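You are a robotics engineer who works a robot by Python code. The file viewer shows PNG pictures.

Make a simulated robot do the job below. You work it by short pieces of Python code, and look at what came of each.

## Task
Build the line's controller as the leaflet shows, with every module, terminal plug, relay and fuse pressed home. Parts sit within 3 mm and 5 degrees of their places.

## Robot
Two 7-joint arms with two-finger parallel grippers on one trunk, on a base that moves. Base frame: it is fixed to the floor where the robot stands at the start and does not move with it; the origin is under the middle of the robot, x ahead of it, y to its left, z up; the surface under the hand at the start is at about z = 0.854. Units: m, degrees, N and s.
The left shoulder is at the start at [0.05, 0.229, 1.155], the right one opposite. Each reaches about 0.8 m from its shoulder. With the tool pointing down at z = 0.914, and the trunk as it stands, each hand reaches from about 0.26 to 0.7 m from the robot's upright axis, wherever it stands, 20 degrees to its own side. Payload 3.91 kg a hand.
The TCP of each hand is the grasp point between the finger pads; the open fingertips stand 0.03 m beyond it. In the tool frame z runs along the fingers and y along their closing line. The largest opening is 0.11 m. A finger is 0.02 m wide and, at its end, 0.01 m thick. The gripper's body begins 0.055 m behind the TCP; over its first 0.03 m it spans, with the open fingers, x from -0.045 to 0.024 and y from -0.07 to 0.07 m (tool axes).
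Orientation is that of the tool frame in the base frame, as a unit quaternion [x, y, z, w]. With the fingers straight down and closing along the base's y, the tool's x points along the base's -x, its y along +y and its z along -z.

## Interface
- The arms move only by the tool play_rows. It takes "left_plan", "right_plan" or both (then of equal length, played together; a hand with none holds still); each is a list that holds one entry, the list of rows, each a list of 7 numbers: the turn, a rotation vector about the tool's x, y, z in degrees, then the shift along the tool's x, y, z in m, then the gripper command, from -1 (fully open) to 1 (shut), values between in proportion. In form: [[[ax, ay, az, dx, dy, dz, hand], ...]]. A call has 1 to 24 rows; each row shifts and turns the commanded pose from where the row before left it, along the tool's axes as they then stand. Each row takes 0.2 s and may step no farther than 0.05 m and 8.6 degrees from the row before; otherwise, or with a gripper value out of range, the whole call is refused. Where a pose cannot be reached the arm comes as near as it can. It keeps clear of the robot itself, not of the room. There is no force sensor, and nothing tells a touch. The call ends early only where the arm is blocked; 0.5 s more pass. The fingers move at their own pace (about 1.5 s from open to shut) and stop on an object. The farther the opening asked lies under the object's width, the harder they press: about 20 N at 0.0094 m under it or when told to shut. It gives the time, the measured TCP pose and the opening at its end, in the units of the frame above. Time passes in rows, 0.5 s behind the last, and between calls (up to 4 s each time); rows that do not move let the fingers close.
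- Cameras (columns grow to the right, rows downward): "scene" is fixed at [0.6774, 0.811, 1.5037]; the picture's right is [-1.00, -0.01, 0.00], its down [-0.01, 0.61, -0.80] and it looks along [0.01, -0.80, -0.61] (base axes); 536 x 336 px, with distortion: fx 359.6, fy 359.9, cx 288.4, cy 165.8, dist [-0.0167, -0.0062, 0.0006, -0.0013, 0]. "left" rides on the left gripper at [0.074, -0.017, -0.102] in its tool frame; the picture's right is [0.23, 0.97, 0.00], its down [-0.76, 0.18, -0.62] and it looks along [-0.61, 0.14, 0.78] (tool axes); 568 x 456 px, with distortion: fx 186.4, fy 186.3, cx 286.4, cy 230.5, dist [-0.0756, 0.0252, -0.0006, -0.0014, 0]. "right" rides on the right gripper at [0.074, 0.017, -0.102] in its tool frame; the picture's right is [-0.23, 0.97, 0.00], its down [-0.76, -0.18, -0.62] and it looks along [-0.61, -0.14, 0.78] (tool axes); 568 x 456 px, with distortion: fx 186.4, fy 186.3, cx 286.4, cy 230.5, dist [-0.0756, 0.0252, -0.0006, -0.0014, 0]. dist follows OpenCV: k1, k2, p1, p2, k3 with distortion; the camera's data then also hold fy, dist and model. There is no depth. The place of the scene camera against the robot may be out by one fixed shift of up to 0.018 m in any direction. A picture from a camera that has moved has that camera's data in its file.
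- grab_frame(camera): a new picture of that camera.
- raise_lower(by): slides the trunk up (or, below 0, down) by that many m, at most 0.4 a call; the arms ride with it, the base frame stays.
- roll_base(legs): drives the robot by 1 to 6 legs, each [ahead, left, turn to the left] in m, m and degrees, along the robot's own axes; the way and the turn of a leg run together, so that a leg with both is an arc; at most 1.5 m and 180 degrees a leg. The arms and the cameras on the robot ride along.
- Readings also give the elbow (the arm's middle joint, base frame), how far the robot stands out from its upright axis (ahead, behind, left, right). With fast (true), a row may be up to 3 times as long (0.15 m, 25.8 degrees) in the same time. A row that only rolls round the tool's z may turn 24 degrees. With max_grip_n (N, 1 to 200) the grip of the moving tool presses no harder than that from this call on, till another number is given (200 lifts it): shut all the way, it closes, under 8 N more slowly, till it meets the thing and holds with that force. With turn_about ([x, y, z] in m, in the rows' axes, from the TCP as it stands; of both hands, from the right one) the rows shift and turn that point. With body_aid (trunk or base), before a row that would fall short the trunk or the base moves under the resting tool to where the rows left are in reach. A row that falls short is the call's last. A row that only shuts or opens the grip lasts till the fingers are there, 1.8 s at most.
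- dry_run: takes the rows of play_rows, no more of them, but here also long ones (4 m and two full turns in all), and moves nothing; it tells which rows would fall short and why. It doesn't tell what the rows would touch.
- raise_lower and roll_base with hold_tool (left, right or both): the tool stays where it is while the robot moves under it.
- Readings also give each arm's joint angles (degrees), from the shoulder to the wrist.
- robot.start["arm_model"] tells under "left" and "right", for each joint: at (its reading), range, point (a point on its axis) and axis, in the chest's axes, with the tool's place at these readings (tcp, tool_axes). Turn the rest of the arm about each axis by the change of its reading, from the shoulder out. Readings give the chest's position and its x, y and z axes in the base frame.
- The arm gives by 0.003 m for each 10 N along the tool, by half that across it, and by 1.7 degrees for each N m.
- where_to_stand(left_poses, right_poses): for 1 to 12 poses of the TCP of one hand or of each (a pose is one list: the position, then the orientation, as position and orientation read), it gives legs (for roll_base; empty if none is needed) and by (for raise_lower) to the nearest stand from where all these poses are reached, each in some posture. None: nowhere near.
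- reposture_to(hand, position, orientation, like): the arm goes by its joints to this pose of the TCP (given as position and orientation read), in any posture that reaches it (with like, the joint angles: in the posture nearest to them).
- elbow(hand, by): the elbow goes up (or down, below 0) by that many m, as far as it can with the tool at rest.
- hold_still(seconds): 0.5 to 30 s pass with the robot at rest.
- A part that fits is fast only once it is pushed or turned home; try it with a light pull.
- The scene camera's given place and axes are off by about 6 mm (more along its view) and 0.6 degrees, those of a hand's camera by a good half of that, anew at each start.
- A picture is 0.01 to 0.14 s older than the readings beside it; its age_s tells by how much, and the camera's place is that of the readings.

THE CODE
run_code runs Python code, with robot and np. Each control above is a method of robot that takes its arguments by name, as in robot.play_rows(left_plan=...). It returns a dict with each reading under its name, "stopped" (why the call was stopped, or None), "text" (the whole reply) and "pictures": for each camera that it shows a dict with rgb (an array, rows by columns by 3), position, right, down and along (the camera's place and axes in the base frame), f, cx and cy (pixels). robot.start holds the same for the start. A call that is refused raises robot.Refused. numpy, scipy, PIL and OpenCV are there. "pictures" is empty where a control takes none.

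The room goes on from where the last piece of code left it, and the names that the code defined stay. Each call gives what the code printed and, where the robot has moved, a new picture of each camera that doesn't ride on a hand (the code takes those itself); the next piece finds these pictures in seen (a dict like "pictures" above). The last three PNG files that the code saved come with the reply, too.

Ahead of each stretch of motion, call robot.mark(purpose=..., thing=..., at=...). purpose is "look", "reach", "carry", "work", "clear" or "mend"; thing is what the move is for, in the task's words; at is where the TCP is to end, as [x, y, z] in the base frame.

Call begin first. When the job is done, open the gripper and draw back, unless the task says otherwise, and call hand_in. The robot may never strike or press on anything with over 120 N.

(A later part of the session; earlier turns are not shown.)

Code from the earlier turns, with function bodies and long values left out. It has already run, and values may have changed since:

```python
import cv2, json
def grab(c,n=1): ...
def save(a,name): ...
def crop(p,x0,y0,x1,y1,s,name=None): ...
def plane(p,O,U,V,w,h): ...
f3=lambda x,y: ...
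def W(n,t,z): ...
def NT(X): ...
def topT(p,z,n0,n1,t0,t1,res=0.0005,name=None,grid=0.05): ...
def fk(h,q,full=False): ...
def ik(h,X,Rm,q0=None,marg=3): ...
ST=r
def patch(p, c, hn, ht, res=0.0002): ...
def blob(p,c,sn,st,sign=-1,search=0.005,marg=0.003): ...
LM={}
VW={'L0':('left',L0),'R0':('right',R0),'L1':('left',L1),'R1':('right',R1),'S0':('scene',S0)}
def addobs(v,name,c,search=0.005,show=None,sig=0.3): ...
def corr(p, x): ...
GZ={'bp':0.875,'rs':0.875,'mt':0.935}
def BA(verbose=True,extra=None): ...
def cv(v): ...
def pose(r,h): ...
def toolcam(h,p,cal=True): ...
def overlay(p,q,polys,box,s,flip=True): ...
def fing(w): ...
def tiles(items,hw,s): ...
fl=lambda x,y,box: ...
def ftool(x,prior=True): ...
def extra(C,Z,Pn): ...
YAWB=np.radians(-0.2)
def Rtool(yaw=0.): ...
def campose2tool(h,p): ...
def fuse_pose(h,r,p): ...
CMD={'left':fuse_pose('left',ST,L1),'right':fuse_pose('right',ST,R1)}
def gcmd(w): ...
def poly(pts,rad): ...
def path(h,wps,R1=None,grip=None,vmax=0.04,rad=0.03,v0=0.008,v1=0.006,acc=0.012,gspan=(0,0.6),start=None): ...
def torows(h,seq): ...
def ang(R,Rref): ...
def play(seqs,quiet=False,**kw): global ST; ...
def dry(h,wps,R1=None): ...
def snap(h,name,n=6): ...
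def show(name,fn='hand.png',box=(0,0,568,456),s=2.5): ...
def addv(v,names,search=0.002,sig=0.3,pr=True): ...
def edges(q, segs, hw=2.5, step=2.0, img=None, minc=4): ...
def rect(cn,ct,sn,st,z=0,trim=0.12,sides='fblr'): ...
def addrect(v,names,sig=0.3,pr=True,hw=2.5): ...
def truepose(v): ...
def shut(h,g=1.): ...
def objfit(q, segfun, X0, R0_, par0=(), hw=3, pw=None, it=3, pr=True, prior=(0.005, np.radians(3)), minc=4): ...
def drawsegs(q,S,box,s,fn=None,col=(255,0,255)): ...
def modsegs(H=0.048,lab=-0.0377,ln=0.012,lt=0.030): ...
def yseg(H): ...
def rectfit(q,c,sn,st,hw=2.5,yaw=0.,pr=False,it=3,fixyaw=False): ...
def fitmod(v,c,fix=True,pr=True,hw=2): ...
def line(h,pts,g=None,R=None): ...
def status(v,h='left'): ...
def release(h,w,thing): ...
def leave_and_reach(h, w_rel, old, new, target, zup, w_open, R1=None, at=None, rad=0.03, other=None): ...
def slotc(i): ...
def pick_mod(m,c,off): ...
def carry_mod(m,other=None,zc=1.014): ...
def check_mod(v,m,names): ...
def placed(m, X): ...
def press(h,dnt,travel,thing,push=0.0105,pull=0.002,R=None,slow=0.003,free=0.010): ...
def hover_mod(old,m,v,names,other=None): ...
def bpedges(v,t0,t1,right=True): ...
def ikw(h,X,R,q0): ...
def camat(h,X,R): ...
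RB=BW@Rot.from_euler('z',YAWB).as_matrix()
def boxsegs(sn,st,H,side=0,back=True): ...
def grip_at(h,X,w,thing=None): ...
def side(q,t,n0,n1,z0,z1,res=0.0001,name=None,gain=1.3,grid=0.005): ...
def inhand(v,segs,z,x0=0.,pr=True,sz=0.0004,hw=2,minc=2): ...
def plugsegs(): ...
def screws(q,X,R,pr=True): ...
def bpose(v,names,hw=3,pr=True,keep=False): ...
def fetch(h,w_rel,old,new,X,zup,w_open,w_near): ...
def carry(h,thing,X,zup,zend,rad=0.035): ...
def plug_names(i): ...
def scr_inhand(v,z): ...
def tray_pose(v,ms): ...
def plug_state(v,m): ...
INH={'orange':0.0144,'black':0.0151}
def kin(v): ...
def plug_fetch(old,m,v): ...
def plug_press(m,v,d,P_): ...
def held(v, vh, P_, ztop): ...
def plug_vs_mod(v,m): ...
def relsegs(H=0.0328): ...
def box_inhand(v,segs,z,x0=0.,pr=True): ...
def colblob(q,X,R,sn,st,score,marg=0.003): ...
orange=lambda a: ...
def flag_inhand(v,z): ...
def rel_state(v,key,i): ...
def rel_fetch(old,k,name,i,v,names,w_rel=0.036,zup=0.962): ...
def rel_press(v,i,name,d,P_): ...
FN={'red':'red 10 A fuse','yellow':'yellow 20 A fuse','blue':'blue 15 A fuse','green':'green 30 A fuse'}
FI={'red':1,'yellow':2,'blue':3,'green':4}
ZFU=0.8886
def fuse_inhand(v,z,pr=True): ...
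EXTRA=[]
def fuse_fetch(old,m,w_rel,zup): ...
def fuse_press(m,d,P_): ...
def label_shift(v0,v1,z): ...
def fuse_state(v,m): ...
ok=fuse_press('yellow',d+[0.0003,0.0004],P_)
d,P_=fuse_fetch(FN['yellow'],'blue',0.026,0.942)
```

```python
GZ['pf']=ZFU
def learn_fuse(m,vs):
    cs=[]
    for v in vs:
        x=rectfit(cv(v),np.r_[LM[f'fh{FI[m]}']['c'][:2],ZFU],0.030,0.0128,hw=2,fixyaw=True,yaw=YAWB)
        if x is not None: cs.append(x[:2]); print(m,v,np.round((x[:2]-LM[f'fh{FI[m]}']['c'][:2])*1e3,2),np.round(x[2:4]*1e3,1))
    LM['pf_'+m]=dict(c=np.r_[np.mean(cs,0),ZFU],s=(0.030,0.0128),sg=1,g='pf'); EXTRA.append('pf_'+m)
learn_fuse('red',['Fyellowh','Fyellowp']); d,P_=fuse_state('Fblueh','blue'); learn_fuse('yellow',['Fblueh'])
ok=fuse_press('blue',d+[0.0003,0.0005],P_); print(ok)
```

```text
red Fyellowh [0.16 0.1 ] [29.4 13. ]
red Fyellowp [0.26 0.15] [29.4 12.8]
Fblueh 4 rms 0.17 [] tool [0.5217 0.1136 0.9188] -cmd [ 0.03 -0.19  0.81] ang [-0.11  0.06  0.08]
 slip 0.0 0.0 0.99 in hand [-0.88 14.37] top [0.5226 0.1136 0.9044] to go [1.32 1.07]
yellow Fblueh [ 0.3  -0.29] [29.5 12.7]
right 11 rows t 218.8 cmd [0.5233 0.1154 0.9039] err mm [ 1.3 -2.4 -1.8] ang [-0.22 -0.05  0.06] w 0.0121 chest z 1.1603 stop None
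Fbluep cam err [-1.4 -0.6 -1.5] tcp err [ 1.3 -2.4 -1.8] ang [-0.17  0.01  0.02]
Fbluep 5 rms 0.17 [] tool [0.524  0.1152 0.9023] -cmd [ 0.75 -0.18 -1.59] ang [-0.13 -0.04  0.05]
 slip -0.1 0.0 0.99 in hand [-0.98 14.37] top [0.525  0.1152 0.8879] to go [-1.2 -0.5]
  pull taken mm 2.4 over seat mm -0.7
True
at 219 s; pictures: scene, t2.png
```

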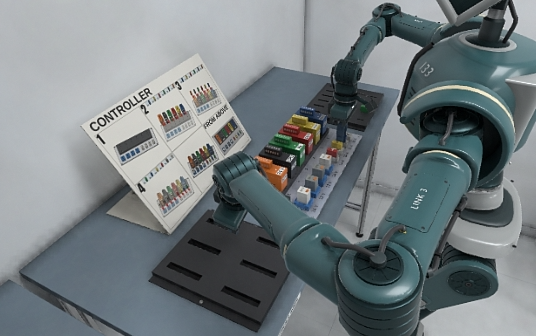

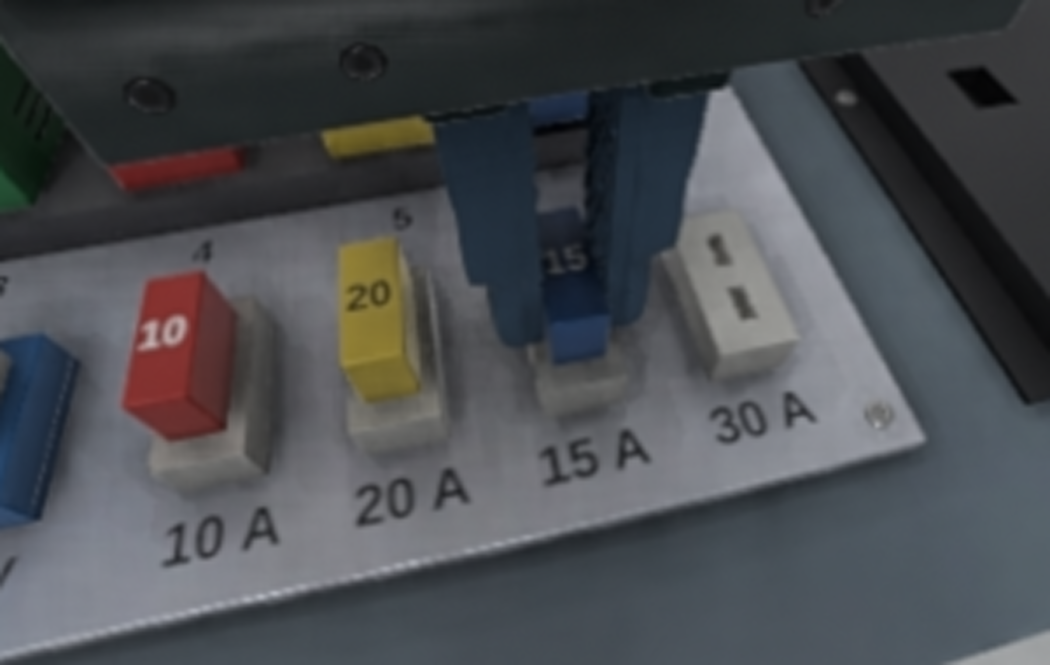

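```python
LM['pf_blue']=dict(c=np.r_[LM['fh3']['c'][:2]+[0.0003,0.0],ZFU],s=(0.030,0.0128),sg=1,g='pf'); EXTRA.append('pf_blue'); EXTRA.append('rp0')
d,P_=fuse_fetch(FN['blue'],'green',0.026,0.942)
for v in('Fyellowh','Fblueh','Fgreenh'):
    q=cv(v); i={'Fy':2,'Fb':3,'Fg':4}[v[:2]]
    X,R,_,S=objfit(q,lambda:[([-0.02,-0.007,0],[-0.02,0.007,0]),([-0.019,0.01,0],[-0.010,0.01,0]),([-0.019,-0.01,0],[-0.010,-0.01,0])],W(*LM[f'fh{i}']['c']),RB,prior=([0.002,0.002,1e-5],1e-5),hw=2,minc=1.5)
print([np.round(np.array(label_shift('Fblueg','Fgreeng',0.0144)),4)])
```

```text
right 11 rows t 222.4 cmd [ 0.5095 -0.105   0.895 ] err mm [ 1.4 -1.   2.5] ang [-0.14  0.09  0.17] w 0.0122 chest z 1.1617 stop None
no landmarks
 fit d [ 0.97 -0.48  0.  ] deg [0. 0. 0.] par [] sd [0.12 0.15 0.01] [0.01 0.01 0.01] [] n [ 8  5  7 14] med [-0.7, 0.0, 0.3, 0.2]
by tray [ 1.64  0.58 14.3 ] by edges x -0.97 kin z 15.07
right 10 rows t 224.8 cmd [0.5227 0.0719 0.918 ] err mm [ 1.1 -0.3  0.8] ang [-0.25  0.06  0.17] w 0.0122 chest z 1.1576 stop None
Fgreenh 4 rms 0.16 [] tool [0.5238 0.0723 0.918 ] -cmd [1.09 0.37 0.05] ang [0.   0.07 0.13]
 slip 0.0 0.0 0.99 in hand [ 0.34 14.3 ] top [0.5234 0.0723 0.9037] to go [0.26 0.43]
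 fit d [-0.23  0.4   0.  ] deg [-0.  0.  0.] par [] sd [0.1  0.09 0.01] [0. 0. 0.] [] n [10  6  6] med [0.0, 0.1, -0.2]
 fit d [-0.3   0.39  0.  ] deg [-0.  0.  0.] par [] sd [0.19 0.1  0.01] [0. 0. 0.] [] n [10  6  6] med [0.1, 0.2, -0.2]
 fit d [-0.62  0.32 -0.  ] deg [ 0. -0. -0.] par [] sd [0.19 0.09 0.01] [0. 0. 0.] [] n [9 6 6] med [0.1, -0.0, 0.1]
[array([ 0.000e+00, -3.000e-04,  7.702e-01])]
at 225 s; pictures: scene, t1.png, hand.png
```

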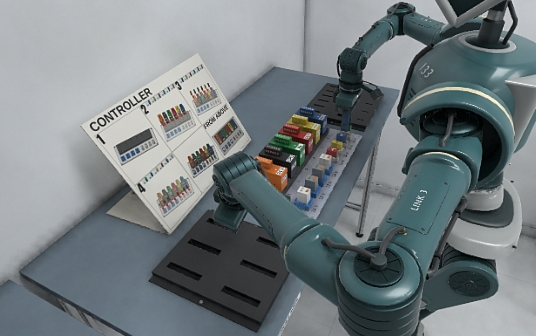

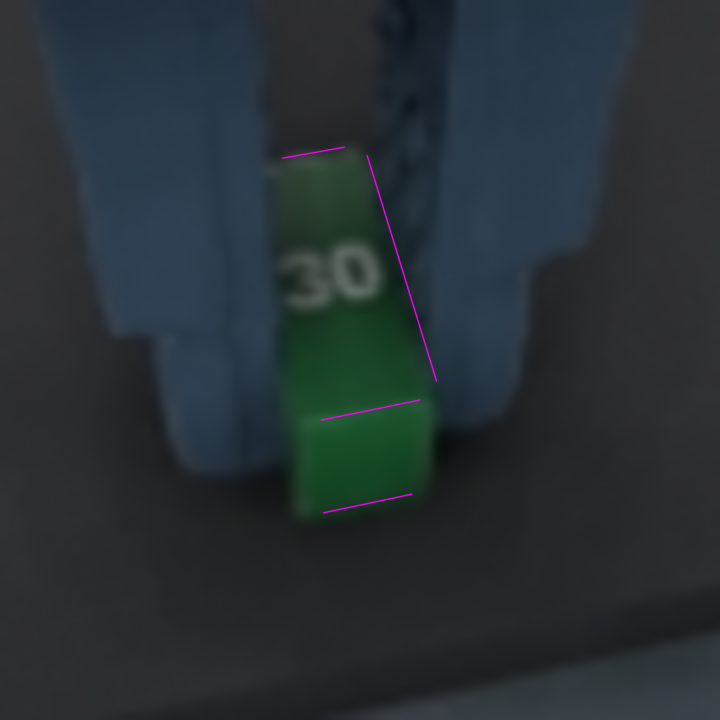

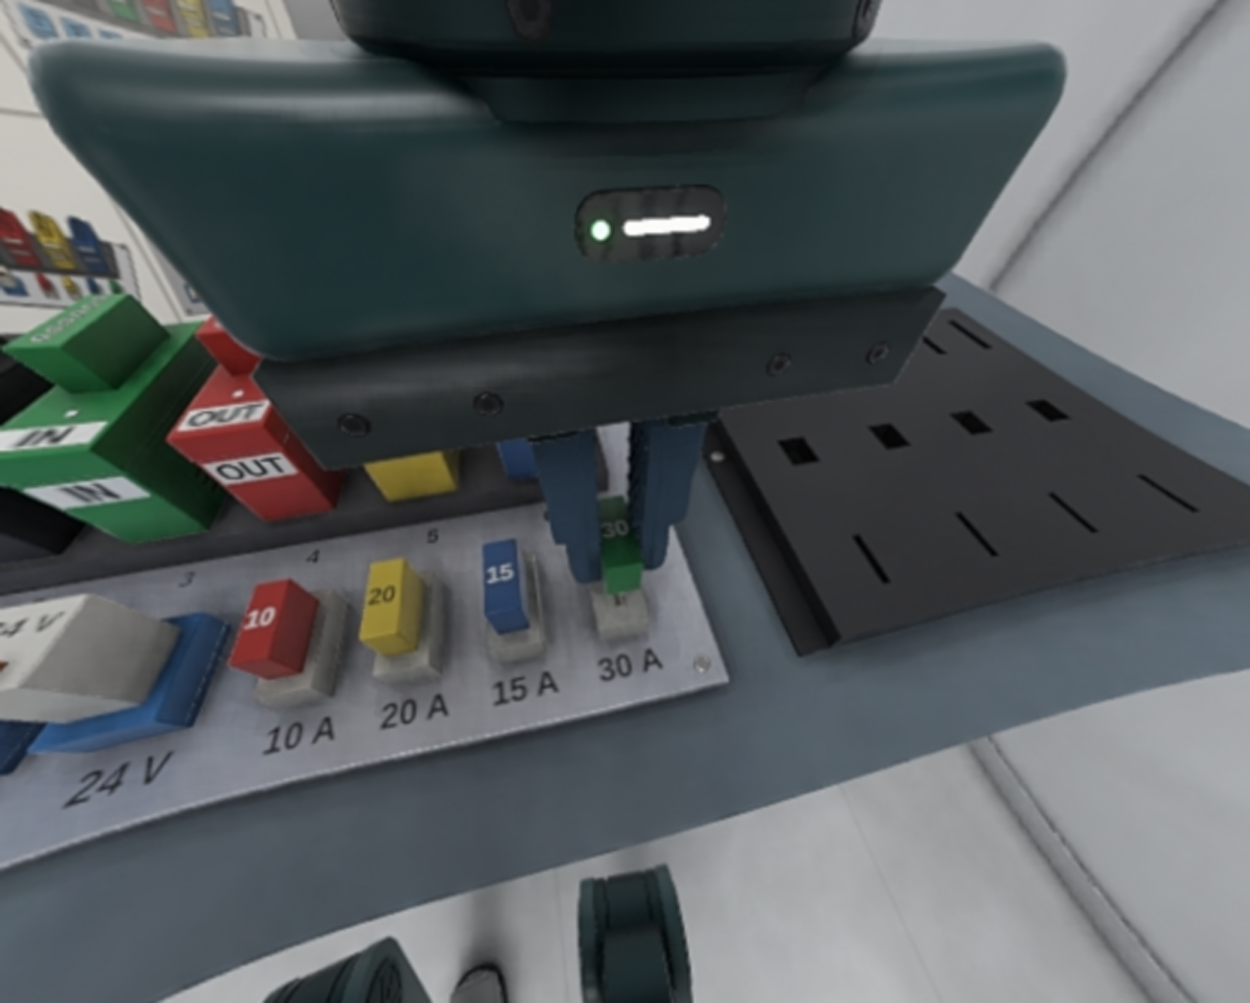

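```python
INH['greenf']=(-0.0008,0.0146); d,P_=fuse_state('Fgreenh','green')
ok=fuse_press('green',np.array([-0.0005,0.0008]),P_); print(ok)
```

```text
Fgreenh 4 rms 0.16 [] tool [0.5238 0.0723 0.918 ] -cmd [1.09 0.37 0.05] ang [0.   0.07 0.13]
 slip 0.0 0.0 0.99 in hand [-0.8 14.6] top [0.5246 0.0723 0.9034] to go [-0.88  0.43]
right 11 rows t 227.5 cmd [0.5222 0.0727 0.9049] err mm [ 0.9 -1.1 -1.8] ang [-0.   -0.    0.06] w 0.0121 chest z 1.1573 stop None
Fgreenp cam err [ 0.7 -0.3 -1.4] tcp err [ 0.9 -1.1 -1.8] ang [ 0.   -0.01  0.05]
Fgreenp 4 rms 0.16 [] tool [0.5235 0.073  0.9028] -cmd [ 1.27  0.27 -2.02] ang [ 0.05 -0.    0.02]
 slip 0.0 0.0 0.99 in hand [-0.8 14.6] top [0.5243 0.073  0.8882] to go [-0.61 -0.31]
  pull taken mm 2.07 over seat mm -0.36
True
at 227 s; pictures: scene, t2.png
```

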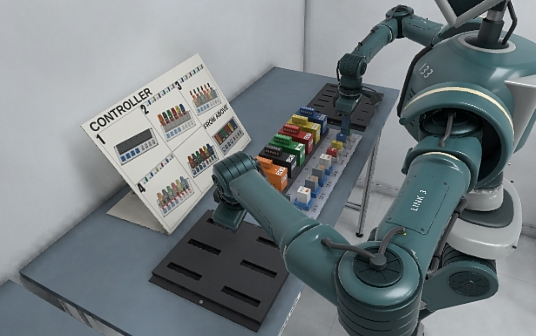

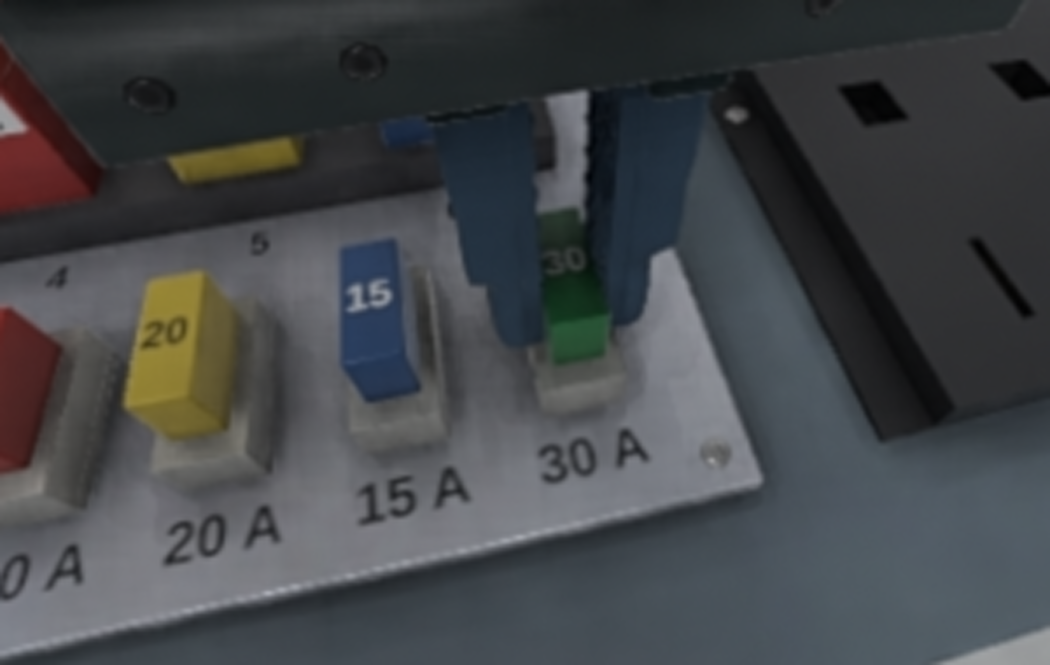

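```python
robot.mark(purpose='clear',thing='controller',at=list(W(0.56,0.06,1.11)))
play({'right':shut('right',gcmd(0.026))},quiet=True)
n0,t0,_=NT(CMD['right'][0])
play({'right':path('right',[W(n0,t0,0.99),W(0.56,0.06,1.11)],None,-1.,rad=0.04,gspan=(0.25,0.9),vmax=0.028),
      'left':path('left',[W(0.59,0.57,1.02),W(0.57,0.53,1.10)],Rtool(),-1.,rad=0.04,gspan=(0.2,0.9),vmax=0.022)})
snap('right','Rend',10); snap('left','Lend',10); show('Rend','t1.png',s=2.5); show('Lend','t2.png',s=2.5)
Sx=grab('scene',10); crop(Sx,130,50,400,336,5,'t3.png'); print(ST['left_grip_width'],ST['right_grip_width'])
```

```text
right 10 rows t 231.1 cmd [0.56 0.06 1.11] err mm [0.3 0.1 1.1] ang [ 0.16 -0.2   0.17] w 0.1101 chest z 1.1569 stop None
left 10 rows t 231.1 cmd [0.57 0.53 1.1 ] err mm [ 0.9 -2.3 -0.6] ang [-0.22 -0.05 -0.07] w 0.1101 chest z 1.1569 stop None
0.1101 0.1101
at 231 s; pictures: scene, t1.png, t2.png, t3.png
```

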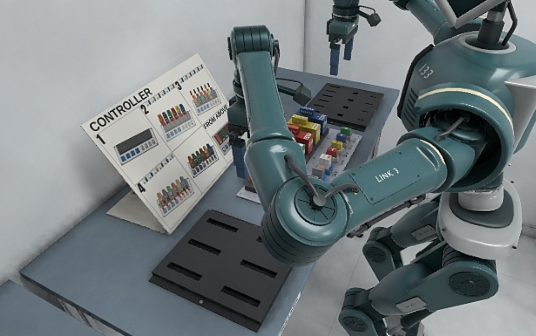

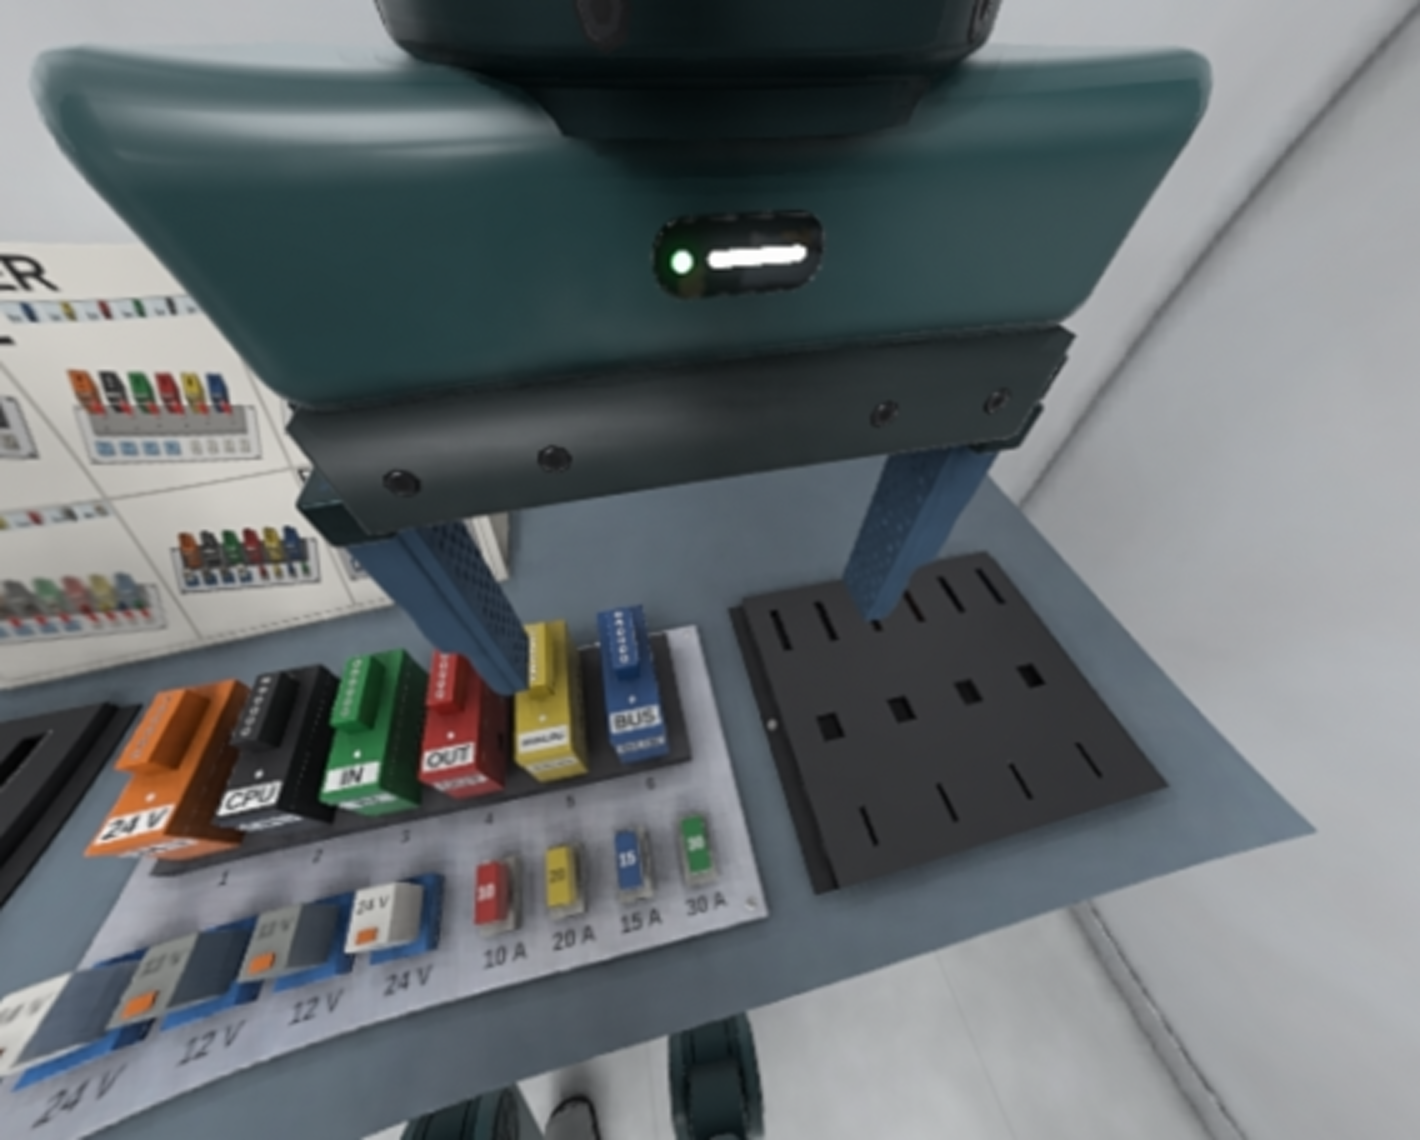

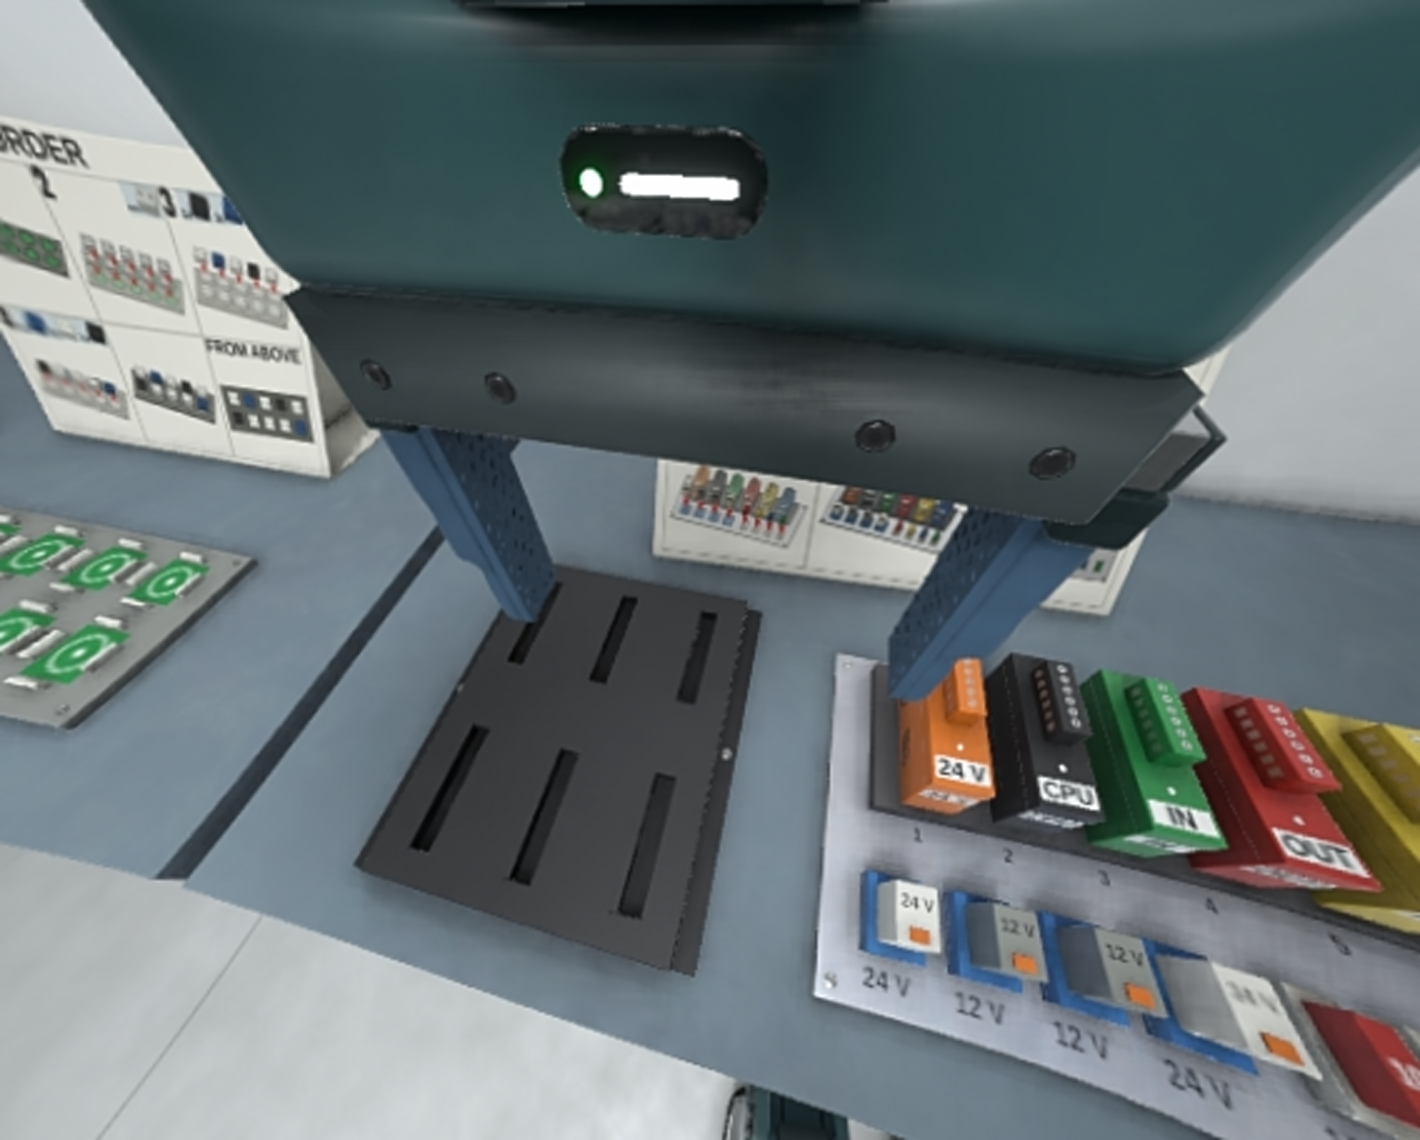

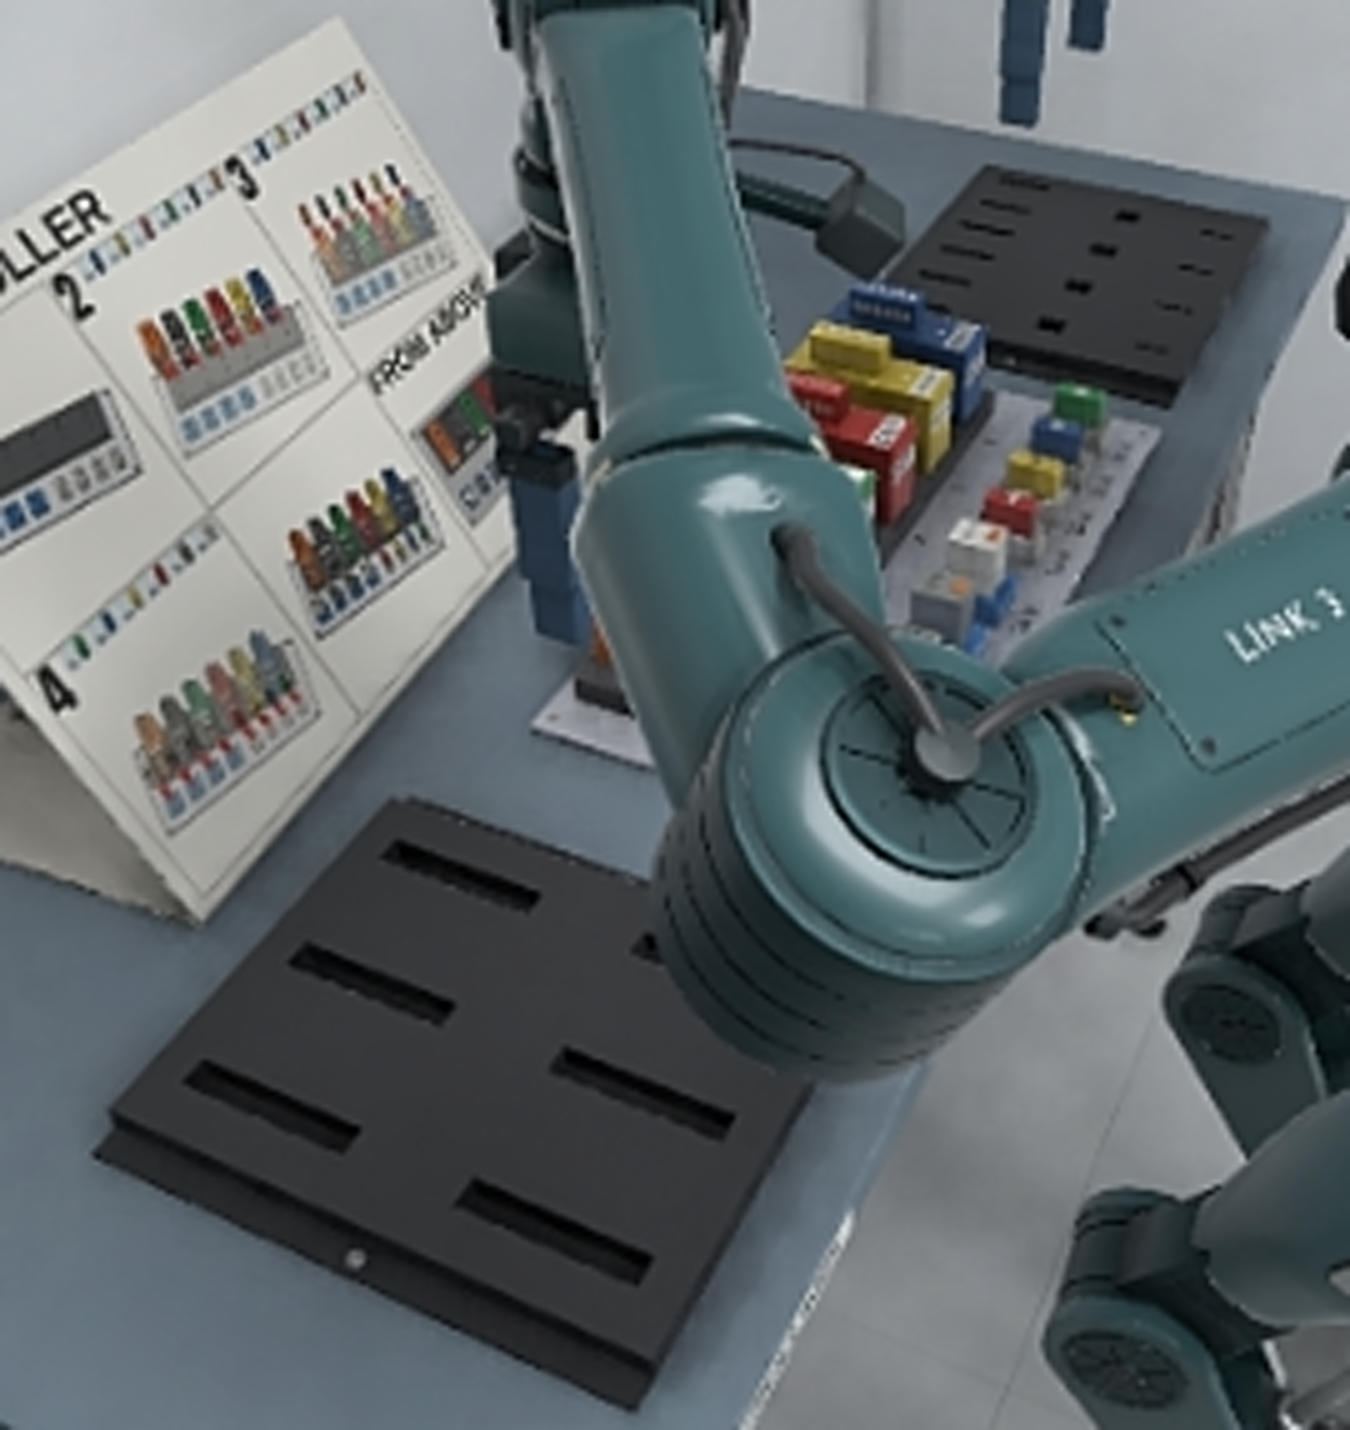

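```python
rows=[]
for v in('Rend','Lend'):
    q=cv(v)
    for z,n0,n1,cs,sz in((0.943,0.61,0.68,[slotc(i)[:2]+[0.012,0] for i in range(1,7)],(0.046,0.016)),(0.9030,0.495,0.555,[LM[f'rs{i}']['c'][:2] for i in range(1,5)],(0.028,0.022)),(ZFU,0.495,0.555,[LM[f'fh{i}']['c'][:2] for i in range(1,5)],(0.030,0.013))):
        a=topT(q,z,n0,n1,0.04,0.44,0.00027,None,0)
        for c in cs:
            p0=((0.44-c[1]-sz[1]/2)/0.00027,(n1-c[0]-sz[0]/2)/0.00027); p1=(p0[0]+sz[1]/0.00027,p0[1]+sz[0]/0.00027)
            cv2.rectangle(a,tuple(np.int32(np.round(p0))),tuple(np.int32(np.round(p1))),(255,0,255),1)
        rows.append(a)
save(np.vstack(rows),'t1.png')
```

```text
at 231 s; pictures: t1.png
```

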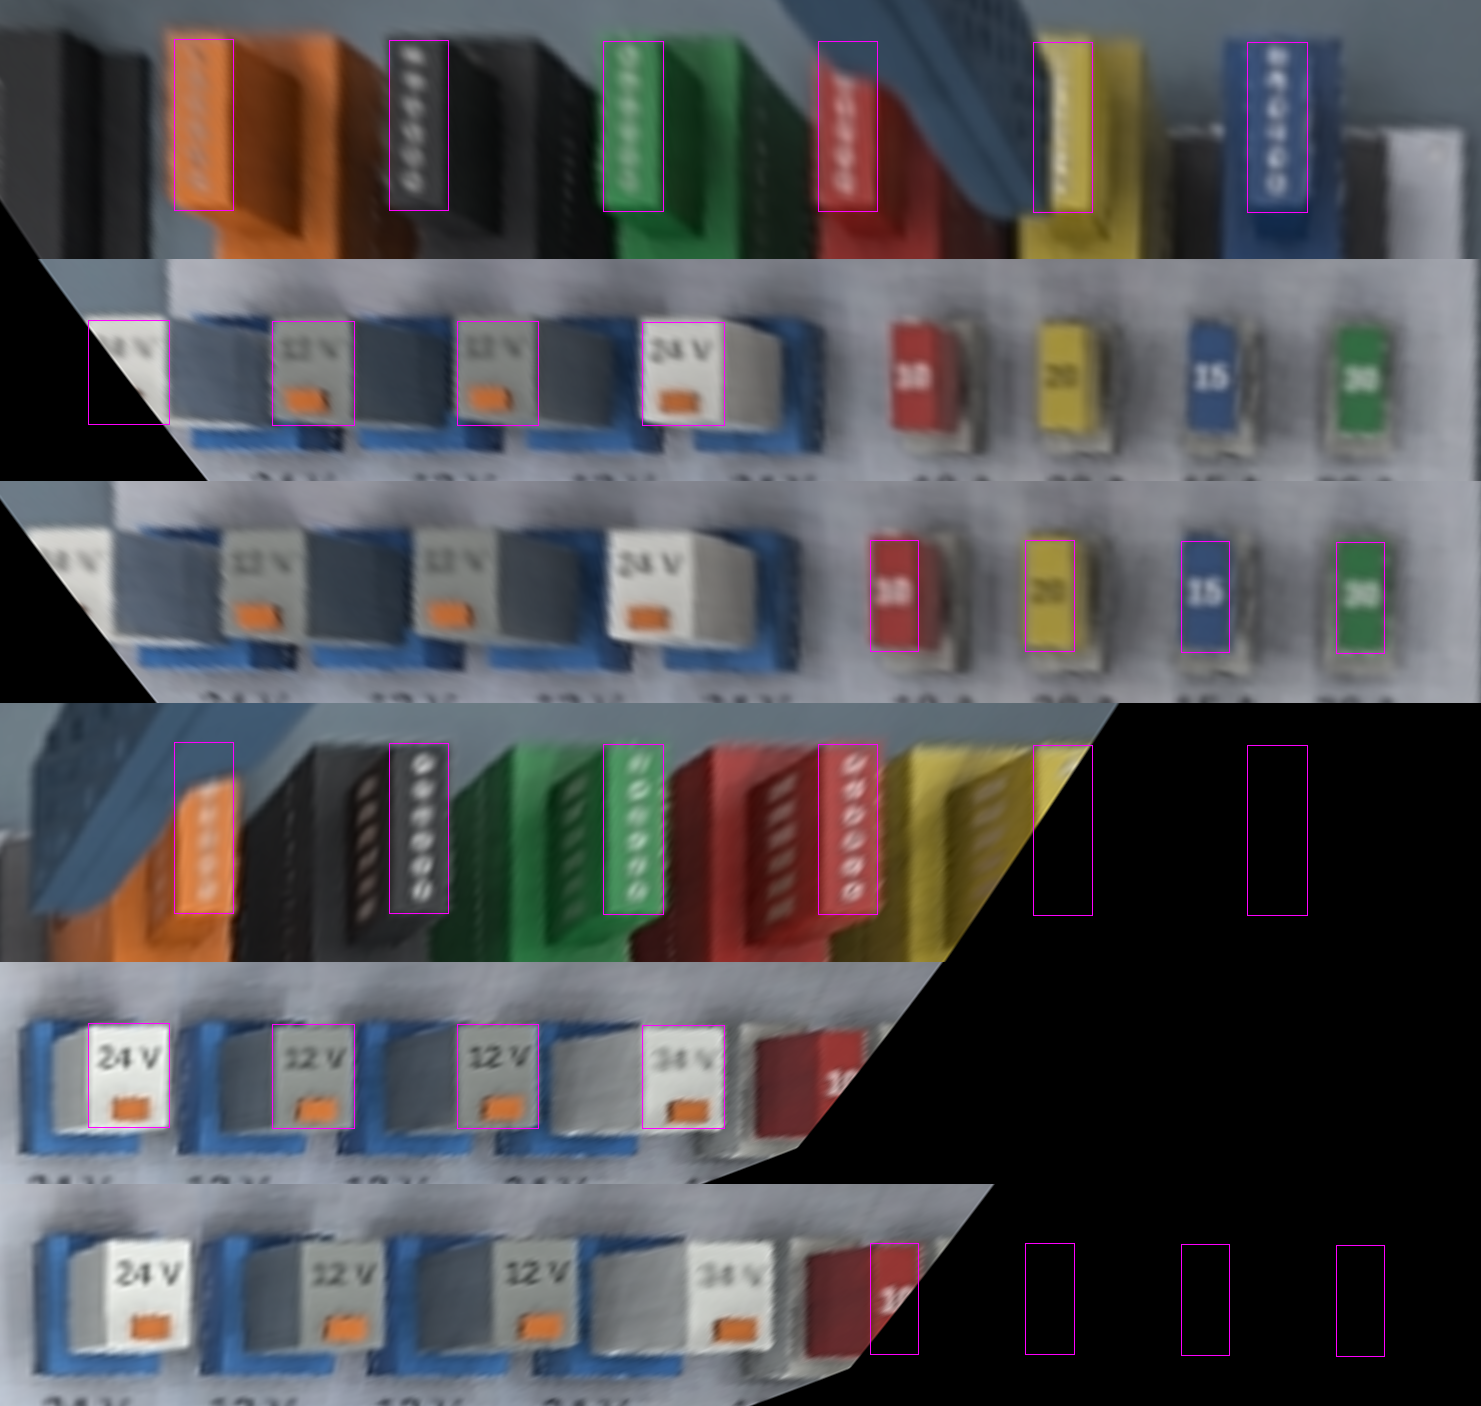

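Request:
hand_in()

```text
Handed in.
```

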